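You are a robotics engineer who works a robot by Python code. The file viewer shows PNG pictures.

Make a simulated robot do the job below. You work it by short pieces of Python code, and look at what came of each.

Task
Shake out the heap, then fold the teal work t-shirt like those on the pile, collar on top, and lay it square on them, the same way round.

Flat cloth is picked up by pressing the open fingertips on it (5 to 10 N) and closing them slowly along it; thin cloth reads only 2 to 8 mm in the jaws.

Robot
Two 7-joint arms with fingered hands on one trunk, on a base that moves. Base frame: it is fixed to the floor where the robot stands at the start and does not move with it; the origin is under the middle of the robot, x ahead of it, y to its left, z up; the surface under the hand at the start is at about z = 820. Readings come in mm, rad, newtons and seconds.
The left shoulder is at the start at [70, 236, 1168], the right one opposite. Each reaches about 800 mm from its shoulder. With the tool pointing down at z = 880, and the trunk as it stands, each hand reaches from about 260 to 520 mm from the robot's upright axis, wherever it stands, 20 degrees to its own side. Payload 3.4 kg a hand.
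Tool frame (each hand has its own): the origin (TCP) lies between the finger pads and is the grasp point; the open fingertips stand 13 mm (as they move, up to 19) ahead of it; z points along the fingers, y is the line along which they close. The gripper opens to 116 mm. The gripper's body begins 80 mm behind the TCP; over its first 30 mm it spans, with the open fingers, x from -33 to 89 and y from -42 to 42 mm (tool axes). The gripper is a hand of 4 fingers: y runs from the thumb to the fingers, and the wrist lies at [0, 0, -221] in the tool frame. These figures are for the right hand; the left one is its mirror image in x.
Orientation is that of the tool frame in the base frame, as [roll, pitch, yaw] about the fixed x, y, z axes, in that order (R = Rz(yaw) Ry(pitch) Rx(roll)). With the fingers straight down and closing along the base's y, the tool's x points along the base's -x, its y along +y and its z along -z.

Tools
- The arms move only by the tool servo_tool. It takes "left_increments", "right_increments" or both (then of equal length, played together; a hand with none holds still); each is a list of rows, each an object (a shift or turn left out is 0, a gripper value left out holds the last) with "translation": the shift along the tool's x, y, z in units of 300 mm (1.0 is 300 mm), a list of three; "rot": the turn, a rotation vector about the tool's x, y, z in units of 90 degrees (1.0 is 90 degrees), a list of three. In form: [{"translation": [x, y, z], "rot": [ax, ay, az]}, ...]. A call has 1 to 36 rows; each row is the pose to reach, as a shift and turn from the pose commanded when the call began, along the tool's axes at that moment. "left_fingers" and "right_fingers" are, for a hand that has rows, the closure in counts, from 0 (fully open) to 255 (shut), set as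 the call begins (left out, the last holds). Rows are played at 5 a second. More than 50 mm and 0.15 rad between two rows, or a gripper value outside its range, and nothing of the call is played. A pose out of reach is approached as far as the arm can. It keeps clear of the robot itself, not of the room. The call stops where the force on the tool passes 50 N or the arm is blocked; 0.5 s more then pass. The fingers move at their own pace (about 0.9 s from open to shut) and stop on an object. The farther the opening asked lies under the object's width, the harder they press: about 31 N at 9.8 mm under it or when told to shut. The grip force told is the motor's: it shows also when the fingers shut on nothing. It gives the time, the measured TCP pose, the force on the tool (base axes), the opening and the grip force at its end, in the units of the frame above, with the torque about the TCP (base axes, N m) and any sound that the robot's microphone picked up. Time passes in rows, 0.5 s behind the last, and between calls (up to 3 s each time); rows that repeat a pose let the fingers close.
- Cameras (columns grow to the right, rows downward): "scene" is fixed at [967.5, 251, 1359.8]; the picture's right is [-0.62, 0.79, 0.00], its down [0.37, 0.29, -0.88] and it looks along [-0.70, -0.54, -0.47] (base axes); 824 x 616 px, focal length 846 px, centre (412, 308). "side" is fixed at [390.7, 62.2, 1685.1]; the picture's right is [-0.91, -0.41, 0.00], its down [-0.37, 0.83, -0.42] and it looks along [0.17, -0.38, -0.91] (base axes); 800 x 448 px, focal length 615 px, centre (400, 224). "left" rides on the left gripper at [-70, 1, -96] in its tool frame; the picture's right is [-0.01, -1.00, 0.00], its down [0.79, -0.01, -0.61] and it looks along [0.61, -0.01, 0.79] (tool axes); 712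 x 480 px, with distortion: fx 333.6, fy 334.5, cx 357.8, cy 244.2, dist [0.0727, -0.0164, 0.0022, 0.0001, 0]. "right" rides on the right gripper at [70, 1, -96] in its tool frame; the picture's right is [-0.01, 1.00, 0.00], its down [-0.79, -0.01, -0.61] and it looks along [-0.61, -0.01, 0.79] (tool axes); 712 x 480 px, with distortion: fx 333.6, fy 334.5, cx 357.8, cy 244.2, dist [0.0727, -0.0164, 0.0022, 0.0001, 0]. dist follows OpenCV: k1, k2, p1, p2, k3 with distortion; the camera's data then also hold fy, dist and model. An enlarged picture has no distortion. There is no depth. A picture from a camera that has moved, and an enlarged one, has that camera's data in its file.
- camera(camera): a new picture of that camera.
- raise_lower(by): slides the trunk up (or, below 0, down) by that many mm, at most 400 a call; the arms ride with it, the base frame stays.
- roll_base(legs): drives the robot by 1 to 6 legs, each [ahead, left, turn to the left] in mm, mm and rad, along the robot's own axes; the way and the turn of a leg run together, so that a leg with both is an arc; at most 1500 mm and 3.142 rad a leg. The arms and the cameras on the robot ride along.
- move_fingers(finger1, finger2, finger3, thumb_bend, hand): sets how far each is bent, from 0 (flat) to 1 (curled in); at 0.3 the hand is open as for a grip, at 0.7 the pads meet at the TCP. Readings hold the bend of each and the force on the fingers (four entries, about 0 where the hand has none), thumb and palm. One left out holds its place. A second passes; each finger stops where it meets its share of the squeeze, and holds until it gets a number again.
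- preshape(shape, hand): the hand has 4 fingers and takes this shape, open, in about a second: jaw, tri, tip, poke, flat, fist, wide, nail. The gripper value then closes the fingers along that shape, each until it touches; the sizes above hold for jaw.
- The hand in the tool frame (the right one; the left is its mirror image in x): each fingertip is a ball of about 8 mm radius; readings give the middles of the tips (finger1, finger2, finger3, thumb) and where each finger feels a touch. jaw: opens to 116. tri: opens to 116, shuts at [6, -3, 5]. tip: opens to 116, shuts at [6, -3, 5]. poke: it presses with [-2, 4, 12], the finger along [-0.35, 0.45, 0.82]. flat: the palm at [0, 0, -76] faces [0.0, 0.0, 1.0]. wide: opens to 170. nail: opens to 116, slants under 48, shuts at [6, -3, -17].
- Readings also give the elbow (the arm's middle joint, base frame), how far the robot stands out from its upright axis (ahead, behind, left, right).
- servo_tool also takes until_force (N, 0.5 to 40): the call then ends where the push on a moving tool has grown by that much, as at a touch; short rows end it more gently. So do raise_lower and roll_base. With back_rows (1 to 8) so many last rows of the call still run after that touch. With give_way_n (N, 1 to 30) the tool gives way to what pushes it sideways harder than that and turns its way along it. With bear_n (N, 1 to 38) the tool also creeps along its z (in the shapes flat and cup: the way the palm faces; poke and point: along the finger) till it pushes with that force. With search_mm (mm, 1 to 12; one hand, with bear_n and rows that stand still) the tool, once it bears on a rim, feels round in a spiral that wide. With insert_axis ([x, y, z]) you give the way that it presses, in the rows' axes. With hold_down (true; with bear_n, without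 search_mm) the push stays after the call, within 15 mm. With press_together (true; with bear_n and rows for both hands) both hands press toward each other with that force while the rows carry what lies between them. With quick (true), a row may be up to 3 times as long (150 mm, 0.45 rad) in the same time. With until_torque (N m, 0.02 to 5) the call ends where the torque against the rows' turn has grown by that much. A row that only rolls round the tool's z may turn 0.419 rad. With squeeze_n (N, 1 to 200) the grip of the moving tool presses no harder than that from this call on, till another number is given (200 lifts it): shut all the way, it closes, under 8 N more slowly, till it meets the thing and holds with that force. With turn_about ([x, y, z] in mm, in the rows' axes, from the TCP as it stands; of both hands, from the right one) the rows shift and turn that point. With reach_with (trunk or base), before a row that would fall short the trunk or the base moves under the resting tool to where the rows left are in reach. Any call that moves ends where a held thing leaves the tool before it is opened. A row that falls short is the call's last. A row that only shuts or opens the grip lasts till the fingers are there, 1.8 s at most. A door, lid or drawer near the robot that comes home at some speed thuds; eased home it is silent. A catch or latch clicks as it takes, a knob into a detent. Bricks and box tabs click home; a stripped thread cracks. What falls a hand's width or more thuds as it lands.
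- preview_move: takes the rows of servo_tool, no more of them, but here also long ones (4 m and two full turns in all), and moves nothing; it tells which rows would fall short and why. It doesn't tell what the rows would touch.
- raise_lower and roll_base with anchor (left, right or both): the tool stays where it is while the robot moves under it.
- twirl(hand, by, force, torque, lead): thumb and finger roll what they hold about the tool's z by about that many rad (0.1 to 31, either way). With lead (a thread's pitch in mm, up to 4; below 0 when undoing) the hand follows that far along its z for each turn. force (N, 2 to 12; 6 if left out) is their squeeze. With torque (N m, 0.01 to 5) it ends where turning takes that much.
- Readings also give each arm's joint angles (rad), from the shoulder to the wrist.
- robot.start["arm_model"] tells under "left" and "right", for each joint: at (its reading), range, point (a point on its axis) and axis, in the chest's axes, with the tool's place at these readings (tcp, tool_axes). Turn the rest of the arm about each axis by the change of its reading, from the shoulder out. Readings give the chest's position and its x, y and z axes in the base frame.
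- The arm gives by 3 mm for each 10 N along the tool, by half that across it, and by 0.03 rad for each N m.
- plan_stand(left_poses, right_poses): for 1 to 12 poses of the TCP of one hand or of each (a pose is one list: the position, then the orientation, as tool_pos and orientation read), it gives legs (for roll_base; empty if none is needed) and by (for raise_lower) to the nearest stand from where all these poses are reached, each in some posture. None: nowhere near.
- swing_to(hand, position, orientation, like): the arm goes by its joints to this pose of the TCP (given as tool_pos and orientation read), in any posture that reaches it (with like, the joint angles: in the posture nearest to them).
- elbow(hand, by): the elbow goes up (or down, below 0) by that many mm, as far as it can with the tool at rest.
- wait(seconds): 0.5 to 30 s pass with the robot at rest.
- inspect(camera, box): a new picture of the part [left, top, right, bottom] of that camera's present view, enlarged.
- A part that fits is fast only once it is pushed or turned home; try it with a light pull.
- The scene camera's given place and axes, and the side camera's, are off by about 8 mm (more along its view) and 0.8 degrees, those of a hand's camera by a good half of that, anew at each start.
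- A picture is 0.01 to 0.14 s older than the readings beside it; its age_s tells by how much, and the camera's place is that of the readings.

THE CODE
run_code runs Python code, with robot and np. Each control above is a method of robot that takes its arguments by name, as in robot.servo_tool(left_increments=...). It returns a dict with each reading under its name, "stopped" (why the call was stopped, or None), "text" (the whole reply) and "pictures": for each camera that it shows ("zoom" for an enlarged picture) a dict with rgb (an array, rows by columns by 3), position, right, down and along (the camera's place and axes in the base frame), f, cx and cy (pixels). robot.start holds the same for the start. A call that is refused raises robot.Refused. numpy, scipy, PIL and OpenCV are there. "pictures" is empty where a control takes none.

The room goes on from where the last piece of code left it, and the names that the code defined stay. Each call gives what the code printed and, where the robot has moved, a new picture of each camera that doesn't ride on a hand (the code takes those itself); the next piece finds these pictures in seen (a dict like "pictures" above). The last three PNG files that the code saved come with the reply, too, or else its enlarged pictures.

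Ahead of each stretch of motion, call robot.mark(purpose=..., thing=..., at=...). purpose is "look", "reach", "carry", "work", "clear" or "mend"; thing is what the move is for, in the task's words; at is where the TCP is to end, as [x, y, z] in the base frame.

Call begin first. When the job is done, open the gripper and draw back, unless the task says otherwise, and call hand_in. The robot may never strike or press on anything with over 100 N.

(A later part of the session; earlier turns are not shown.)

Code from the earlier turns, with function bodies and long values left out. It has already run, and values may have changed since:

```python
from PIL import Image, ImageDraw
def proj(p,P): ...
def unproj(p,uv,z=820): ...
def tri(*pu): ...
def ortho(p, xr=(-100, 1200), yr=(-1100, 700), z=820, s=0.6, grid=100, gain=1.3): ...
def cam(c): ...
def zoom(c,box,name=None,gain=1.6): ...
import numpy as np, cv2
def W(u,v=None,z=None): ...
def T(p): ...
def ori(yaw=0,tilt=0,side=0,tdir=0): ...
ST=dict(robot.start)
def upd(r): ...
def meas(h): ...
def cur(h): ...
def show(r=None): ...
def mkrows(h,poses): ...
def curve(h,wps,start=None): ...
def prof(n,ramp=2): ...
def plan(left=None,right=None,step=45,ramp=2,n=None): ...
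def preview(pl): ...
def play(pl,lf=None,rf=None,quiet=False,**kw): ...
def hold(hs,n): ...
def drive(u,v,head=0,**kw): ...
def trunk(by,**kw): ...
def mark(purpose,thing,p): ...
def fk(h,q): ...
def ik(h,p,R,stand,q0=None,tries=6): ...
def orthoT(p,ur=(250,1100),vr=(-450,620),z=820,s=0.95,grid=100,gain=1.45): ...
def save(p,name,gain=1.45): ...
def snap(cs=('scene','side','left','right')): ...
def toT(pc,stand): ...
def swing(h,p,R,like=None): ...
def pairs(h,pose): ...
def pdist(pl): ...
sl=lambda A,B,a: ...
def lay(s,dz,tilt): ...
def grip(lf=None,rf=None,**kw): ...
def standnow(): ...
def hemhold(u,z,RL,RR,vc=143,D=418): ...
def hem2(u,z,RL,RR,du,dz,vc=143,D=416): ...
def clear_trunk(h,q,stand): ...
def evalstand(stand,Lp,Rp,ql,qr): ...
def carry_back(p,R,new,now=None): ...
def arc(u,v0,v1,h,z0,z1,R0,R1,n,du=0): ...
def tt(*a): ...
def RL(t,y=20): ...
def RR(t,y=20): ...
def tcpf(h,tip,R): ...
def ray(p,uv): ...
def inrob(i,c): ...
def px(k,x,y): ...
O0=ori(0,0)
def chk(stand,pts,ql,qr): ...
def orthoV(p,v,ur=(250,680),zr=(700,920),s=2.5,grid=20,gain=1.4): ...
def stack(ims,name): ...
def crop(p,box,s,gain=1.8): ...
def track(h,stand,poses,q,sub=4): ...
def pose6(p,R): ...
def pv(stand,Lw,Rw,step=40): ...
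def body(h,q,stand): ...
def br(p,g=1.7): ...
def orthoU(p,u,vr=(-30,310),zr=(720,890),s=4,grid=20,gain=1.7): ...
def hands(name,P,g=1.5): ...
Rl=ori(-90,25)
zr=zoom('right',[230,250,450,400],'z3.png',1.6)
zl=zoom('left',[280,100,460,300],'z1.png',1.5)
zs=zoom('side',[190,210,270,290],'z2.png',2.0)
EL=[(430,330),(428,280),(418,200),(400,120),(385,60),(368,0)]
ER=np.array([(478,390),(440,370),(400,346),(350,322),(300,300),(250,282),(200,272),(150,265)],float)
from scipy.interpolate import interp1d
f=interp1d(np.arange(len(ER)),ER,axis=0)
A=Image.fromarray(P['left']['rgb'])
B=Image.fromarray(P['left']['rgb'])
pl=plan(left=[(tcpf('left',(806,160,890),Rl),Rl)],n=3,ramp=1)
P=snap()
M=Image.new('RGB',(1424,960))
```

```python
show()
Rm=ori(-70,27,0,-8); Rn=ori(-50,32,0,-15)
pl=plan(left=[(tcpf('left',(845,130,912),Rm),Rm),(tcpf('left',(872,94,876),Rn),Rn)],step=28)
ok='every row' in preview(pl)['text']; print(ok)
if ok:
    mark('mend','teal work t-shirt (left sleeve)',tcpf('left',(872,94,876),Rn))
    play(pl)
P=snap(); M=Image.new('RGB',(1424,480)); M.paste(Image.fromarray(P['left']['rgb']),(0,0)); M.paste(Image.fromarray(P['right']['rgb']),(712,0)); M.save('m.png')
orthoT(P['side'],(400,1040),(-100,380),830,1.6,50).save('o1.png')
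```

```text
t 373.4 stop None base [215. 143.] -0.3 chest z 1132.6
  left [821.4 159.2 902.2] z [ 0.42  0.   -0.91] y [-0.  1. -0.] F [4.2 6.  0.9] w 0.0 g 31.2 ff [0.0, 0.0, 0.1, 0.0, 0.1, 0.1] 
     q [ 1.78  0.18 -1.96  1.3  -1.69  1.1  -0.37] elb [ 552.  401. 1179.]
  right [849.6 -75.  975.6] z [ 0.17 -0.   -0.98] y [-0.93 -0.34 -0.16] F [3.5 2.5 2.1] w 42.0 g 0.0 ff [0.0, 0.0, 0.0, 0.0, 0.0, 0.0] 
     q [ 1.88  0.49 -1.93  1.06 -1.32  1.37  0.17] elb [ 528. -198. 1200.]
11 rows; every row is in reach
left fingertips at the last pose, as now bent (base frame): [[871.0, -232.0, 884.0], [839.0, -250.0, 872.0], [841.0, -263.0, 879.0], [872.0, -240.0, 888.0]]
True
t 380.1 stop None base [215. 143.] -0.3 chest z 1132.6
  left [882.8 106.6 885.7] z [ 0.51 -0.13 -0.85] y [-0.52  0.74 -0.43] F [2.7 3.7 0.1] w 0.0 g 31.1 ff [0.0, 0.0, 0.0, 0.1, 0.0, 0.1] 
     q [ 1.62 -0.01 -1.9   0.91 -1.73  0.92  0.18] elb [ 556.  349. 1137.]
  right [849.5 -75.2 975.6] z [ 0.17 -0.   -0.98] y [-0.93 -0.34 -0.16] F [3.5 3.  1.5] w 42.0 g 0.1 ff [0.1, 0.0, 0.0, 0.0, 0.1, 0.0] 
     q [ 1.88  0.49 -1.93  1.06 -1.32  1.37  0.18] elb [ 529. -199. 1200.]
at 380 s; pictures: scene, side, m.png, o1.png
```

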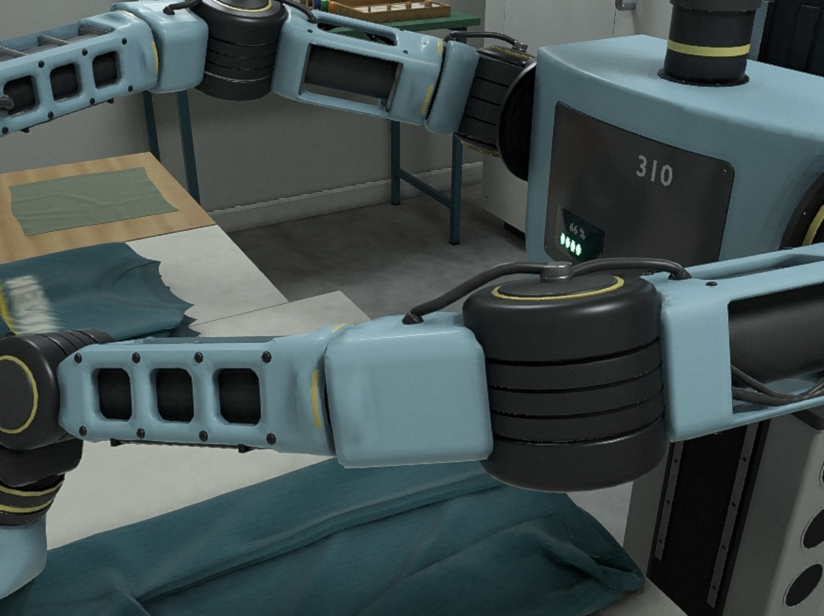

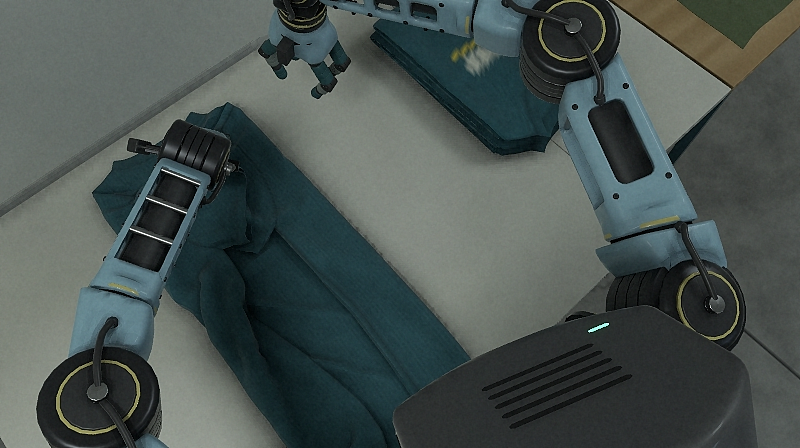

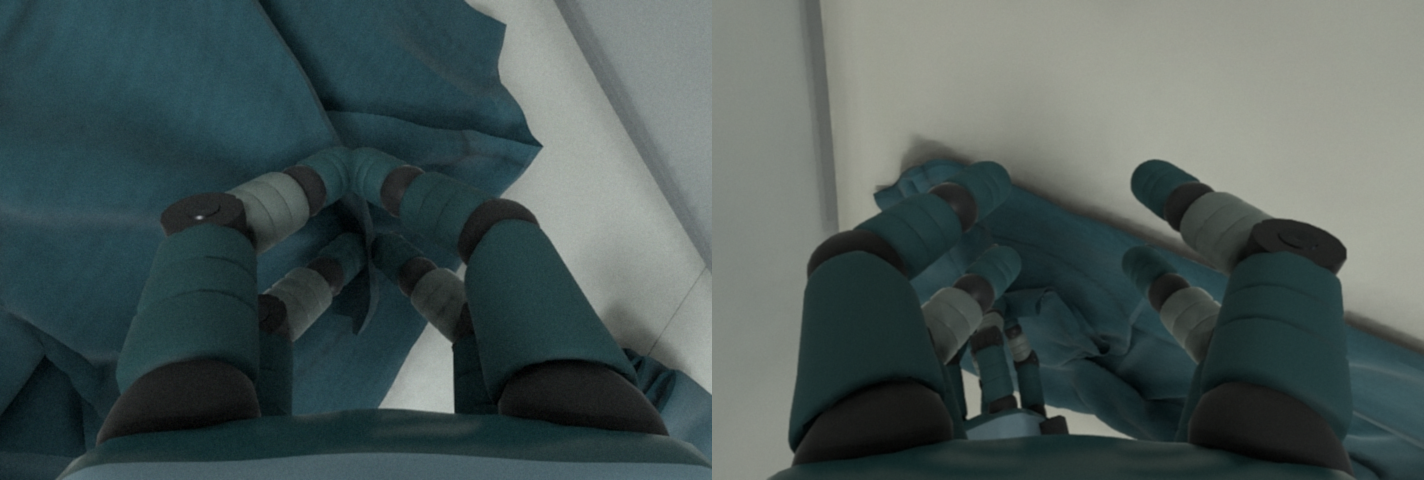

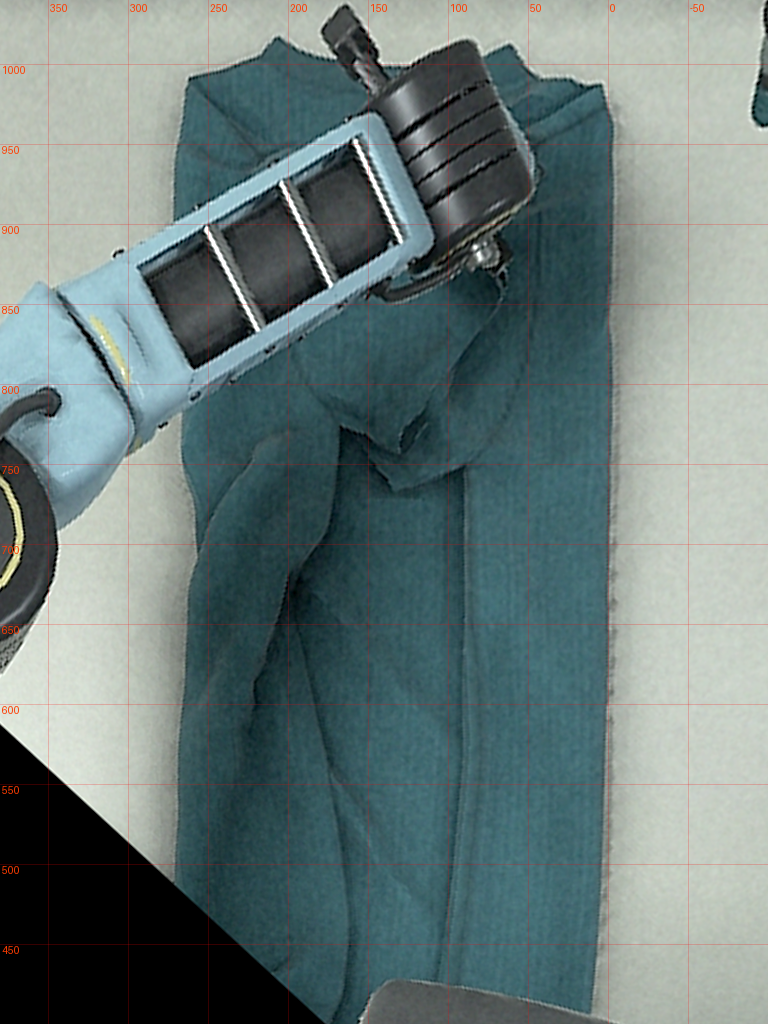

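```python
pl={'left':[(W(tcpf('left',(u,v,z),Rn)),Rn) for u,v,z in((870,91,866),(869,88,861),(871,84,861),(873,80,863),(875,76,866),(877,73,870))]}
c=curve('left',[(tcpf('left',(872,85,925),Rn),Rn),((760,345,965),ori(-20,10))],start=pl['left'][-1])
for a in prof(11,2): pl['left'].append(c[0](a))
ok='every row' in preview(pl)['text']; print(ok)
if ok:
    mark('clear','teal work t-shirt (left sleeve)',(760,345,965))
    play(pl,lf=165)
P=snap(); save(P['left'],'a_left.png')
orthoT(P['side'],(400,1040),(-100,380),830,1.6,50).save('o1.png')
zoom('scene',[380,400,700,616],'z1.png',1.8)
```

```text
17 rows; every row is in reach
left fingertips at the last pose, as now bent (base frame): [[840.0, 41.0, 960.0], [818.0, 10.0, 957.0], [829.0, 0.0, 959.0], [847.0, 35.0, 963.0]]
True
t 387.0 stop None base [215. 143.] -0.3 chest z 1132.8
  left [759.7 344.6 965.1] z [ 0.17 -0.   -0.99] y [-0.93  0.34 -0.16] F [1.5 1.9 0.1] w 41.6 g 0.0 ff [0.0, 0.0, 0.0, 0.0, 0.0, 0.0] 
     q [ 1.93  0.75 -1.89  1.62 -1.44  1.37  0.48] elb [ 490.  546. 1202.]
  right [849.3 -74.4 975.9] z [ 0.17 -0.   -0.98] y [-0.93 -0.34 -0.16] F [3.5 3.1 2.7] w 42.0 g 0.0 ff [0.1, 0.0, 0.0, 0.0, 0.0, 0.0] 
     q [ 1.88  0.49 -1.93  1.06 -1.32  1.37  0.18] elb [ 529. -199. 1200.]
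at 387 s; pictures: scene, side, a_left.png, o1.png, z1.png
```

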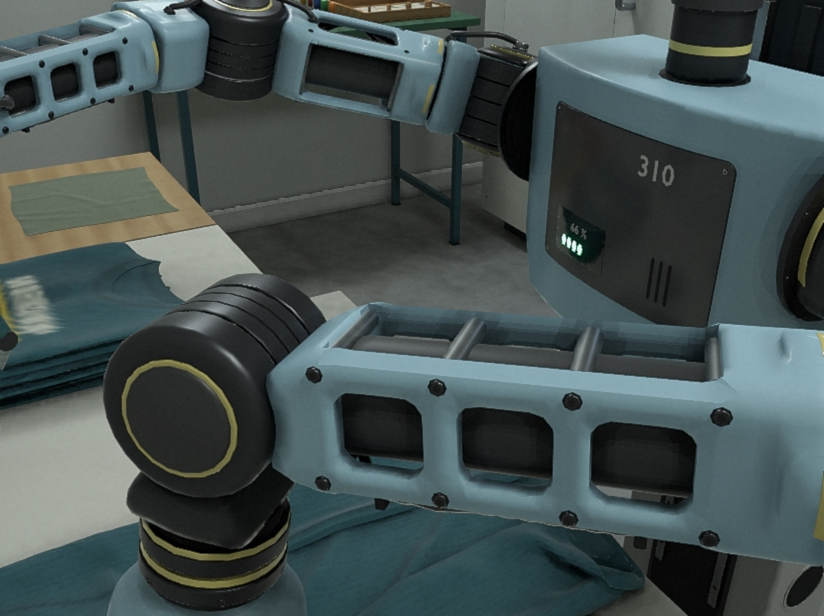

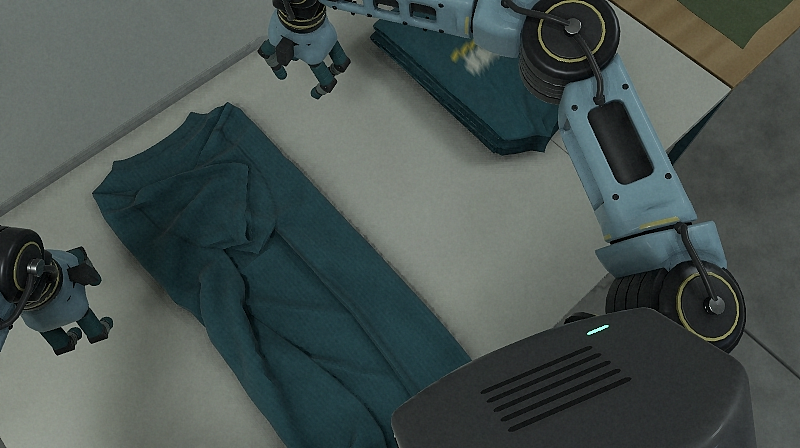

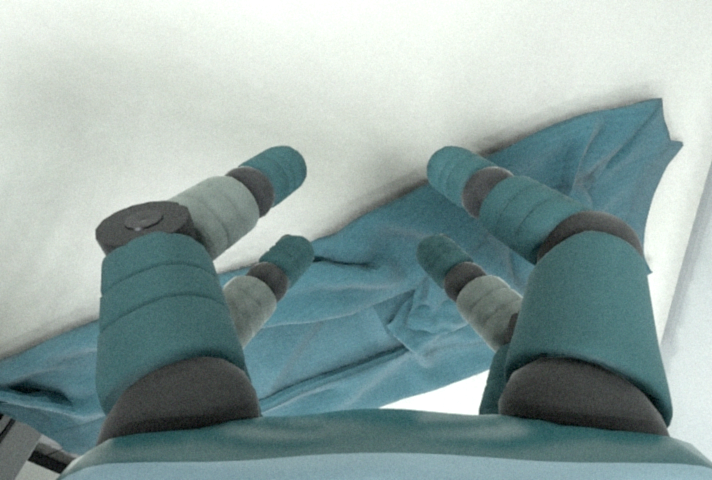

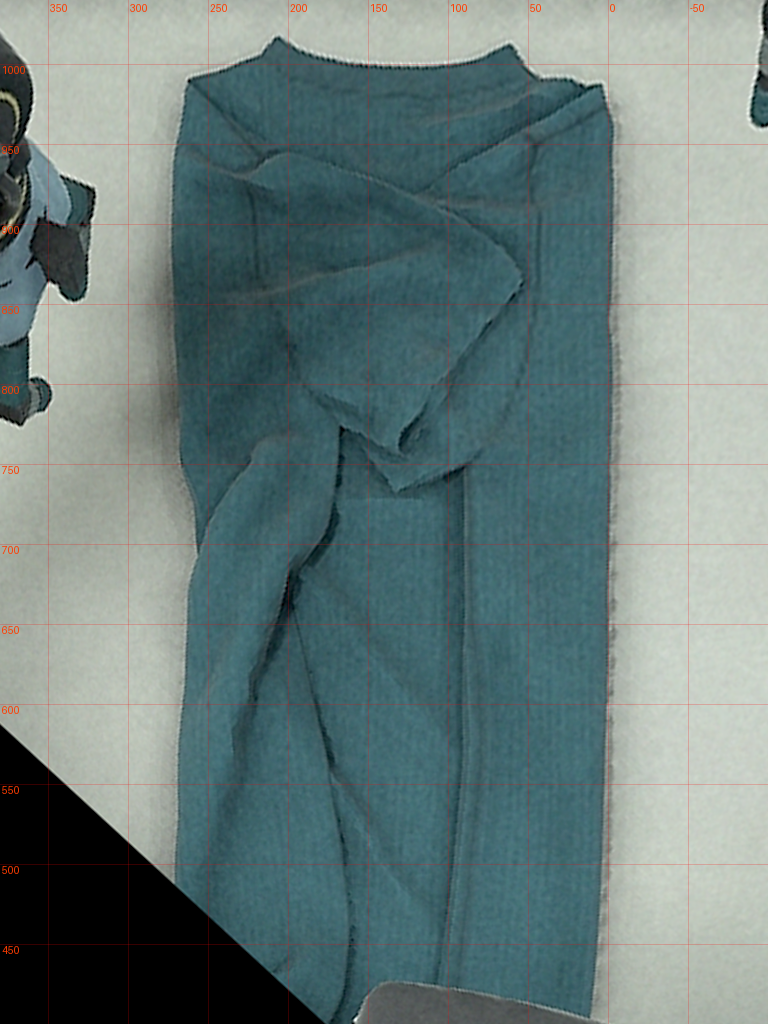

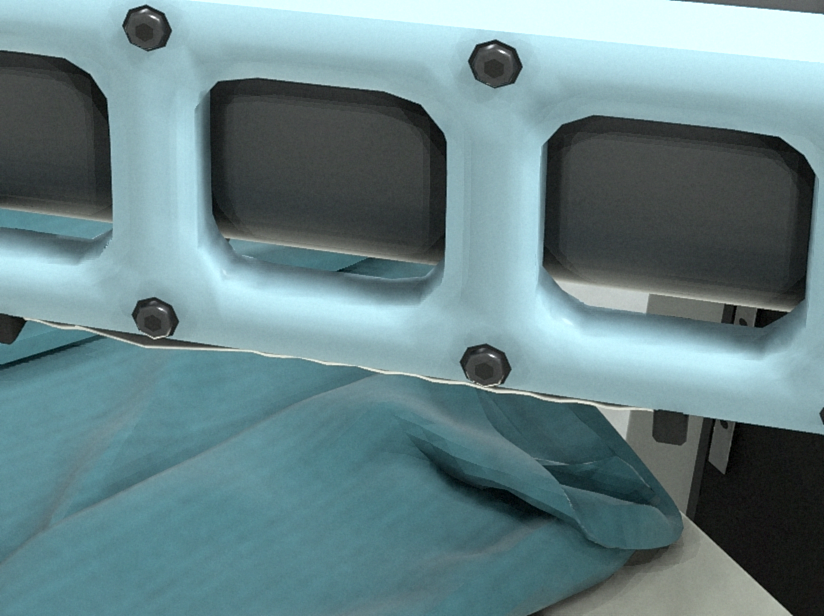

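```python
mark('mend','teal work t-shirt (left hem corner)',(400,225,840))
drive(60,140,0)
pl=plan(left=[((415,235,925),O0)],step=42)
ok='every row' in preview(pl)['text']; print(ok)
if ok: play(pl)
P=snap(); save(P['left'],'a_left.png')
orthoT(P['left'],(310,520),(90,330),828,4,20,gain=1.4).save('o1.png')
zs=zoom('scene',[500,470,700,616],'z1.png',1.8)
```

```text
t 389.3 stop None base [ 58. 134.] 0.5 chest z 1132.8
  left [601.  342.8 964.9] z [ 0.17  0.   -0.98] y [-0.93  0.34 -0.16] F [ 2.   2.  -0.2] w 41.6 g 0.1 ff [0.1, 0.0, 0.0, 0.1, 0.0, 0.0] 
     q [ 1.93  0.75 -1.9   1.62 -1.44  1.37  0.49] elb [ 330.  543. 1202.]
  right [692.8 -75.1 976. ] z [ 0.17 -0.   -0.98] y [-0.92 -0.35 -0.16] F [3.1 2.9 2.1] w 42.0 g 0.0 ff [0.1, 0.1, 0.0, 0.0, 0.1, 0.1] 
     q [ 1.88  0.49 -1.93  1.06 -1.32  1.37  0.18] elb [ 373. -201. 1200.]
8 rows; every row is in reach
left fingertips at the last pose, as now bent (base frame): [[455.0, 83.0, 920.0], [440.0, 48.0, 921.0], [493.0, 25.0, 920.0], [507.0, 61.0, 921.0]]
True
t 391.7 stop None base [ 58. 134.] 0.5 chest z 1132.3
  left [415.  234.7 924.7] z [-0.  0. -1.] y [-1.  0.  0.] F [ 1.1  1.2 -0.1] w 41.6 g 0.1 ff [0.0, 0.1, 0.0, 0.0, 0.1, 0.0] 
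     q [ 1.95  0.67 -1.88  2.17 -1.37  1.35  1.43] elb [ 341.  525. 1209.]
  right [693.  -75.3 975.7] z [ 0.17 -0.   -0.98] y [-0.92 -0.35 -0.16] F [3.3 2.4 2.7] w 42.0 g 0.0 ff [0.0, 0.1, 0.0, 0.1, 0.0, 0.0] 
     q [ 1.88  0.49 -1.93  1.05 -1.32  1.37  0.17] elb [ 373. -201. 1200.]
at 392 s; pictures: scene, side, a_left.png, o1.png, z1.png
```

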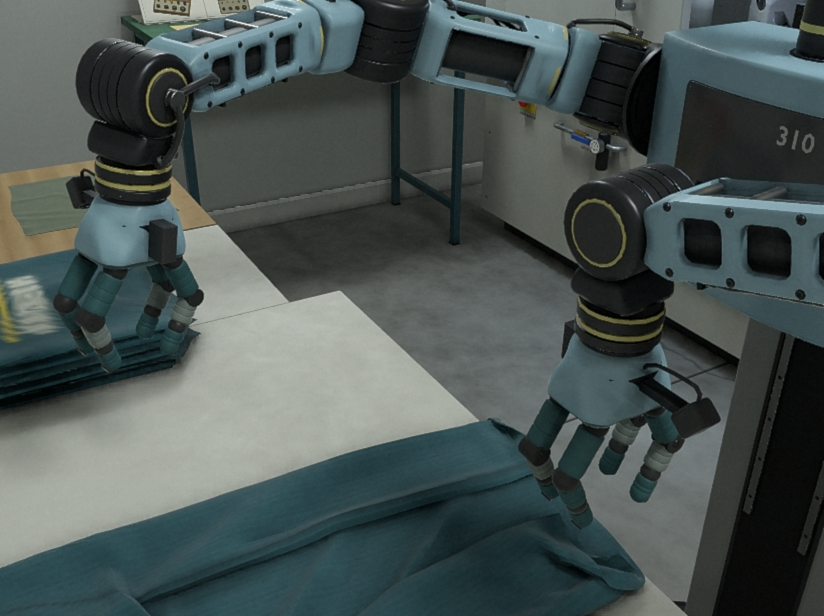

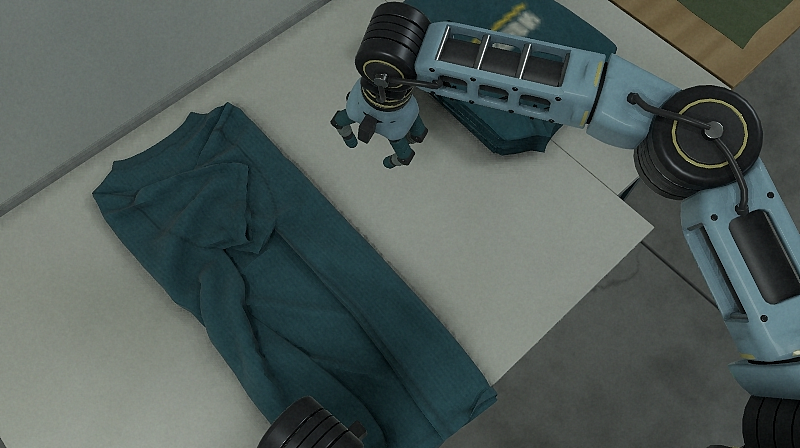

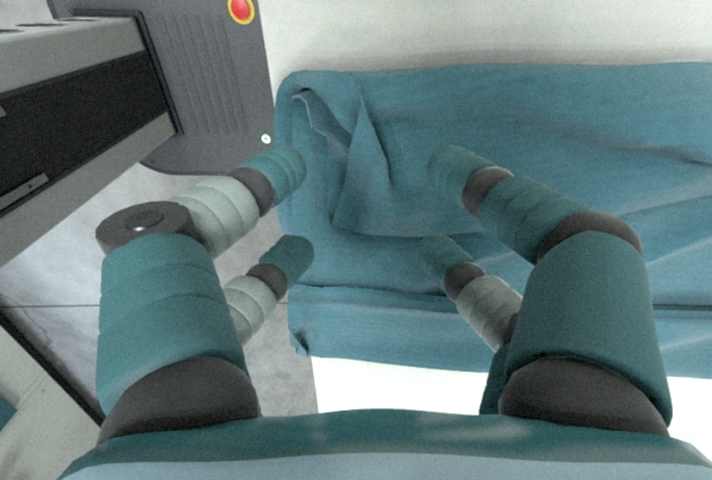

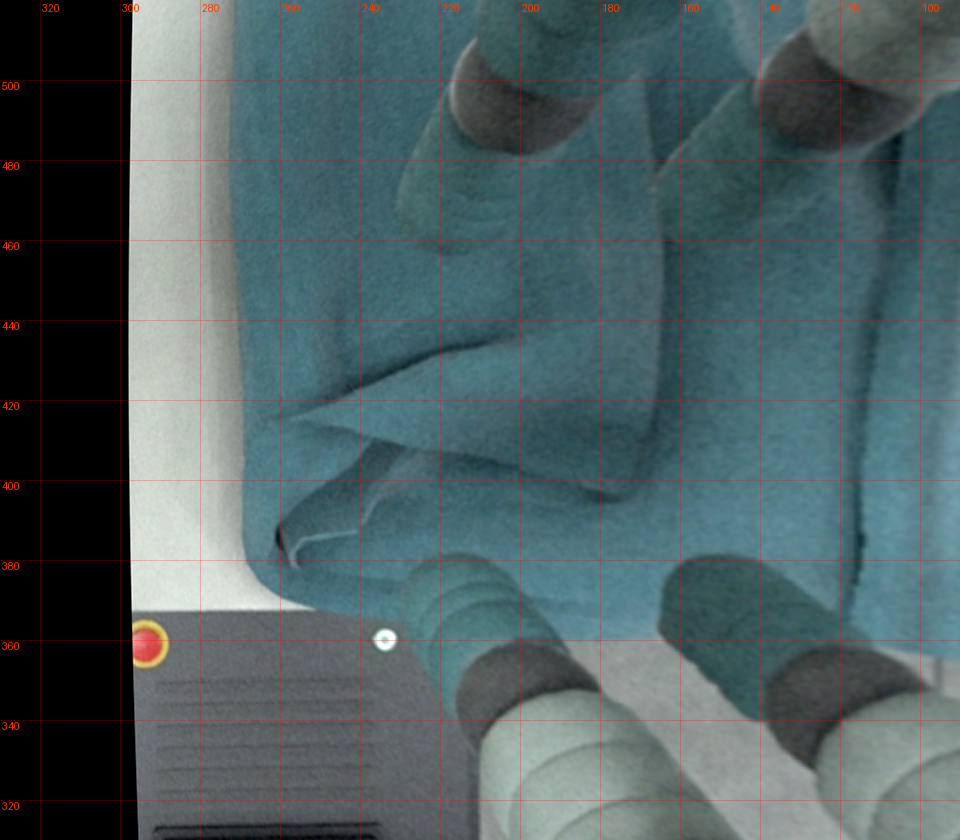

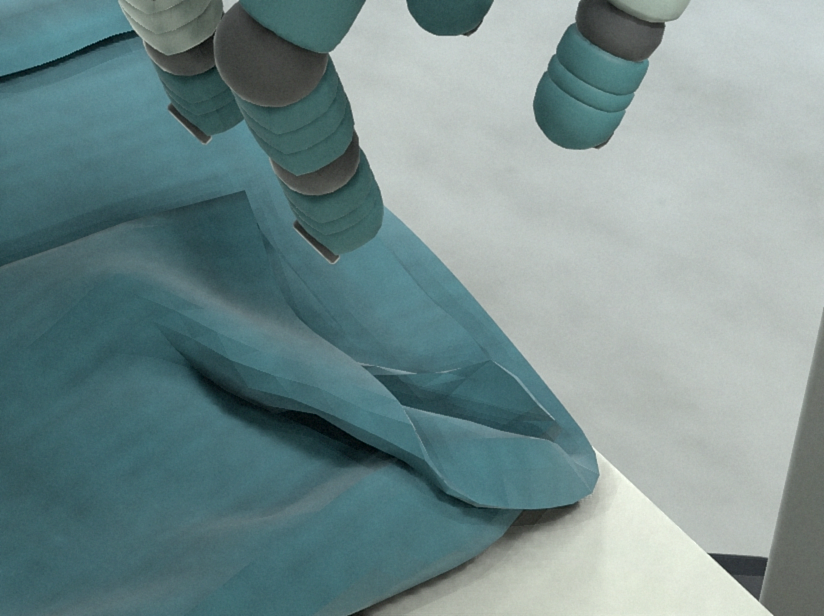

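```python
pl=plan(left=[((408,204,870),O0),((408,203,839),O0)],step=32)
ok='every row' in preview(pl)['text']; print(ok)
mark('mend','teal work t-shirt (left hem corner)',(370,203,850))
play(pl,lf=184,quiet=True)
P=snap(); A=Image.fromarray(P['left']['rgb'])
pl=plan(left=[((418,203,839),O0)],n=4,ramp=0); pl['left']+=[pl['left'][-1]]*4
play(pl,lf=255,quiet=True)
P=snap(); B=Image.fromarray(P['left']['rgb']); print(ST['left_gripper_width'])
pl=plan(left=[((412,203,856),O0),((378,203,858),O0)],n=5,ramp=1)
play(pl)
P=snap(); M=Image.new('RGB',(1424,960)); M.paste(A,(0,0)); M.paste(B,(712,0)); M.paste(Image.fromarray(P['left']['rgb']),(0,480)); M.paste(crop(P['scene'],(500,470,717,616),3.28,1.6),(712,480)); M.save('m.png')
orthoT(P['side'],(320,1040),(-100,380),830,1.5,50).save('o1.png')
```

```text
6 rows; every row is in reach
left fingertips at the last pose, as now bent (base frame): [[436.0, 56.0, 834.0], [421.0, 21.0, 835.0], [474.0, -2.0, 834.0], [488.0, 34.0, 835.0]]
True
0.0
t 397.3 stop None base [ 58. 134.] 0.5 chest z 1132.9
  left [378.2 202.5 858.1] z [ 0.  0. -1.] y [-1.  0. -0.] F [ 1.5  1.  -0.1] w 0.0 g 30.8 ff [0.0, 0.1, 0.1, 0.0, 0.0, 0.0] 
     q [ 1.83  0.52 -1.98  2.22 -1.56  1.22  1.65] elb [ 368.  489. 1186.]
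  right [693.1 -75.5 975.7] z [ 0.17 -0.   -0.98] y [-0.92 -0.35 -0.16] F [2.2 2.9 2.2] w 42.0 g 0.0 ff [0.0, 0.0, 0.1, 0.1, 0.0, 0.0] 
     q [ 1.88  0.49 -1.93  1.05 -1.32  1.37  0.17] elb [ 373. -201. 1200.]
at 398 s; pictures: scene, side, m.png, o1.png
```

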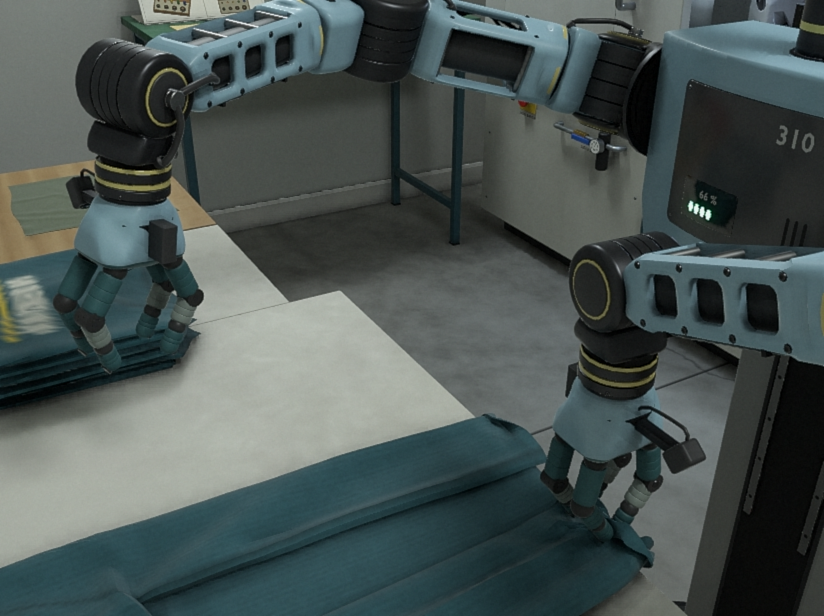

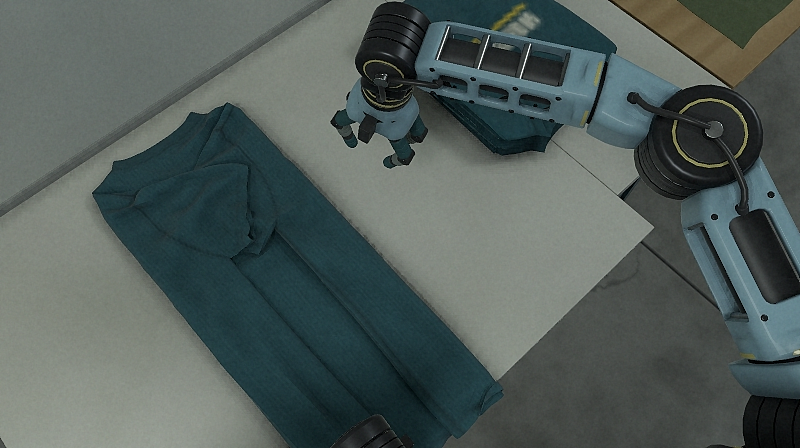

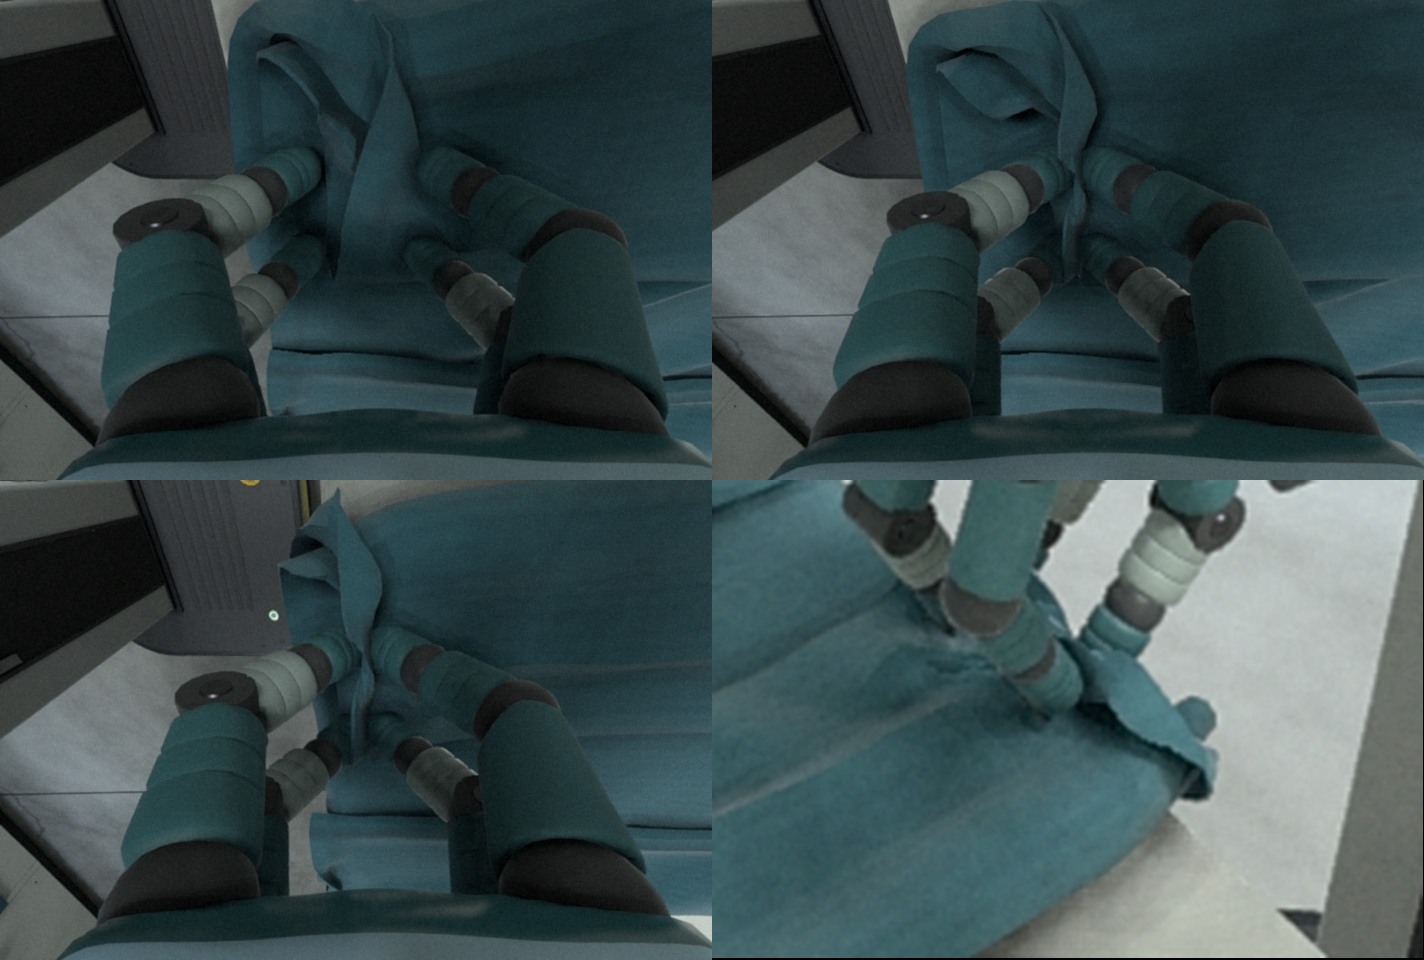

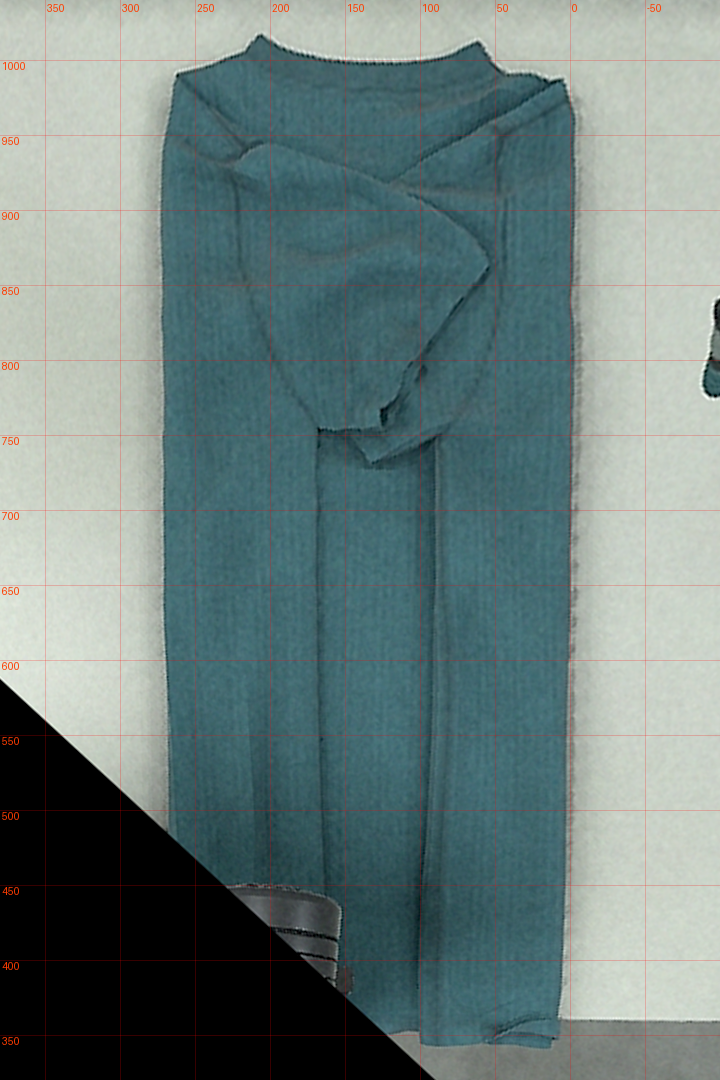

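```python
pl={'left':[(W(u,v,z),O0) for u,v,z in((374,203,851),(369,203,847),(363,204,846),(356,206,846),(348,210,846),(338,215,846),(326,220,846),(316,223,850))]}
c=curve('left',[((318,228,890),O0),((420,245,935),O0)],start=pl['left'][-1])
for a in prof(6,2): pl['left'].append(c[0](a))
ok='every row' in preview(pl)['text']; print(ok)
if ok:
    mark('clear','teal work t-shirt (left hem corner)',(420,245,935))
    play(pl,lf=160)
P=snap(); save(P['left'],'a_left.png')
orthoT(P['left'],(310,520),(-20,330),828,3,20,gain=1.4).save('o1.png')
zs=zoom('scene',[450,400,720,616],'z1.png',1.8)
```

```text
14 rows; every row is in reach
left fingertips at the last pose, as now bent (base frame): [[482.0, 82.0, 929.0], [470.0, 46.0, 930.0], [482.0, 41.0, 929.0], [496.0, 76.0, 930.0]]
True
t 400.8 stop None base [ 58. 134.] 0.5 chest z 1132.8
  left [420.3 244.7 934.8] z [-0.  0. -1.] y [-1.  0.  0.] F [1.2 1.3 0. ] w 42.6 g 0.0 ff [0.1, 0.0, 0.0, 0.0, 0.1, 0.0] 
     q [ 1.97  0.7  -1.88  2.17 -1.34  1.37  1.38] elb [ 334.  533. 1212.]
  right [693.1 -75.3 975.8] z [ 0.17 -0.   -0.98] y [-0.92 -0.35 -0.16] F [2.6 2.6 2.6] w 42.0 g 0.0 ff [0.0, 0.0, 0.1, 0.0, 0.1, 0.0] 
     q [ 1.88  0.49 -1.93  1.06 -1.32  1.37  0.17] elb [ 373. -201. 1200.]
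at 401 s; pictures: scene, side, a_left.png, o1.png, z1.png
```

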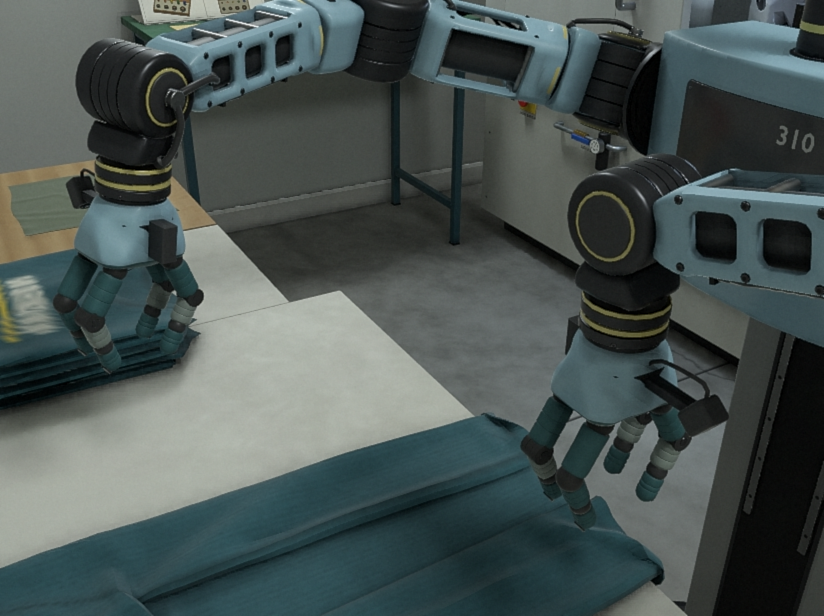

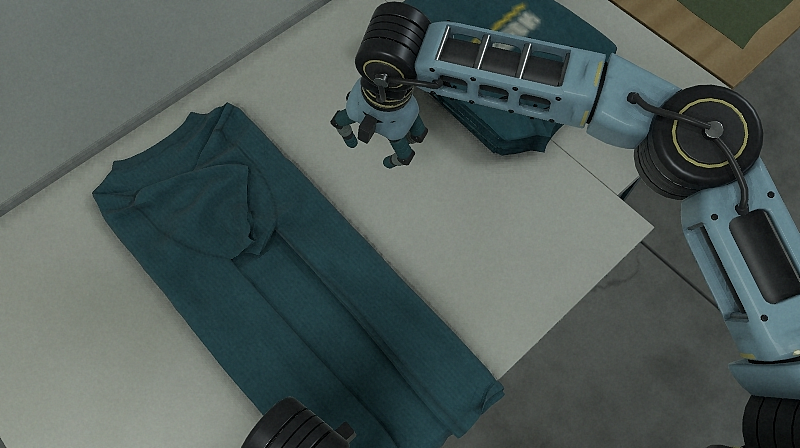

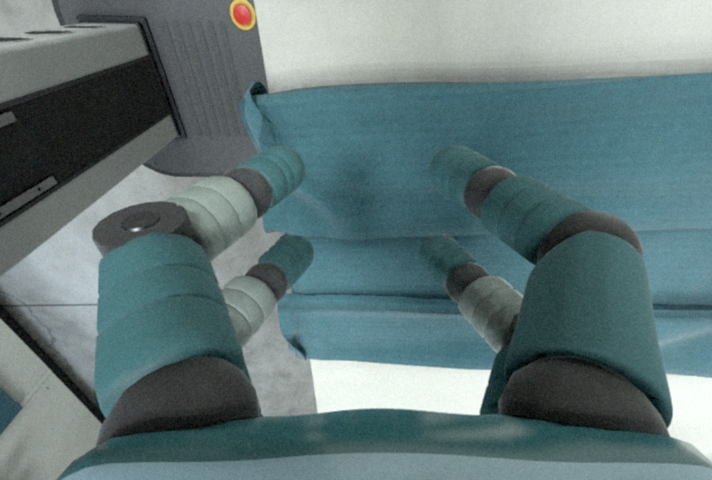

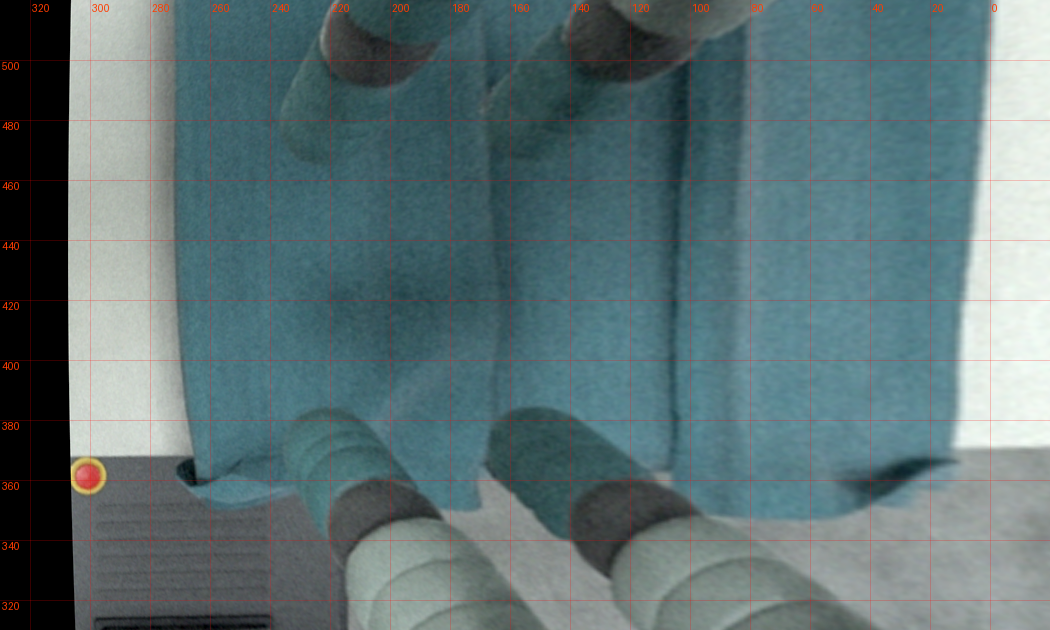

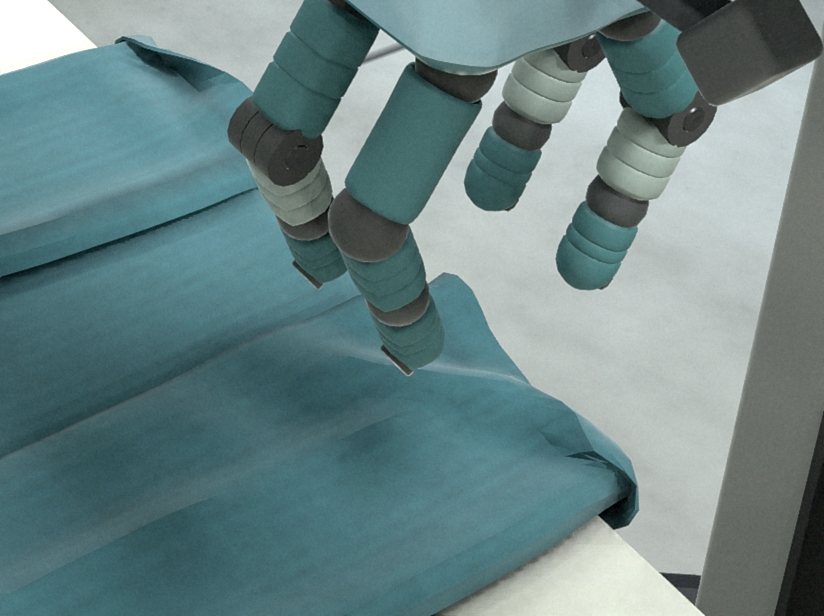

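```python
pl=plan(left=[((640,238,925),O0)],right=[((640,30,925),O0)],step=45)
ok='every row' in preview(pl)['text']; print(ok)
mark('reach','teal work t-shirt (shoulders)',(968,241,834))
play(pl,lf=134,rf=134,quiet=True)
drive(365,136,0)
pl=plan(left=[((967,241,875),O0)],right=[((965,31,875),O0)],step=30)
ok='every row' in preview(pl)['text']; print(ok)
if ok: play(pl)
P=snap()
M=Image.new('RGB',(1200,640))
M.paste(orthoT(P['left'],(890,1050),(165,315),826,4,10,gain=1.1),(0,0)); M.paste(orthoT(P['right'],(890,1050),(-40,110),826,4,10,gain=1.1),(600,0)); M.save('m.png')
```

```text
7 rows; every row is in reach
left fingertips at the last pose, as now bent (base frame): [[663.0, -2.0, 921.0], [648.0, -37.0, 921.0], [703.0, -60.0, 920.0], [716.0, -25.0, 920.0]]
right fingertips at the last pose, as now bent (base frame): [[567.0, -229.0, 921.0], [581.0, -194.0, 920.0], [635.0, -217.0, 920.0], [620.0, -251.0, 921.0]]
True
t 406.1 stop None base [358. 142.] -0.1 chest z 1132.8
  left [945.6 232.9 924.5] z [-0.  0. -1.] y [-1.    0.01  0.  ] F [-0.   1.1 -0.2] w 54.5 g 0.0 ff [0.1, 0.1, 0.0, 0.0, 0.0, 0.1] 
     q [ 1.74  0.26 -1.84  1.03 -1.32  1.47  0.73] elb [ 699.  416. 1172.]
  right [943.2  24.5 924. ] z [-0.01  0.   -1.  ] y [-1.    0.01  0.01] F [1.6 1.4 1.2] w 54.9 g 0.0 ff [0.1, 0.1, 0.0, 0.0, 0.0, 0.0] 
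     q [ 1.8   0.3  -1.93  1.07 -1.24  1.42  0.73] elb [ 694. -152. 1183.]
2 rows; every row is in reach
left fingertips at the last pose, as now bent (base frame): [[959.0, -124.0, 871.0], [944.0, -159.0, 871.0], [1009.0, -187.0, 871.0], [1023.0, -152.0, 870.0]]
right fingertips at the last pose, as now bent (base frame): [[860.0, -352.0, 871.0], [875.0, -317.0, 870.0], [939.0, -344.0, 871.0], [926.0, -379.0, 872.0]]
True
t 407.1 stop None base [358. 142.] -0.1 chest z 1132.9
  left [966.2 241.1 875.8] z [-0.  0. -1.] y [-1.  0.  0.] F [1.  1.5 0.5] w 54.5 g 0.0 ff [0.1, 0.0, 0.0, 0.1, 0.0, 0.0] 
     q [ 1.63  0.18 -1.86  0.84 -1.34  1.41  0.63] elb [ 704.  397. 1142.]
  right [963.9  30.9 875.7] z [ 0.  0. -1.] y [-1.  0. -0.] F [2.4 2.1 2.1] w 54.9 g 0.0 ff [0.0, 0.0, 0.1, 0.0, 0.1, 0.0] 
     q [ 1.67  0.19 -1.94  0.87 -1.26  1.37  0.63] elb [ 702. -123. 1151.]
at 407 s; pictures: scene, side, m.png
```

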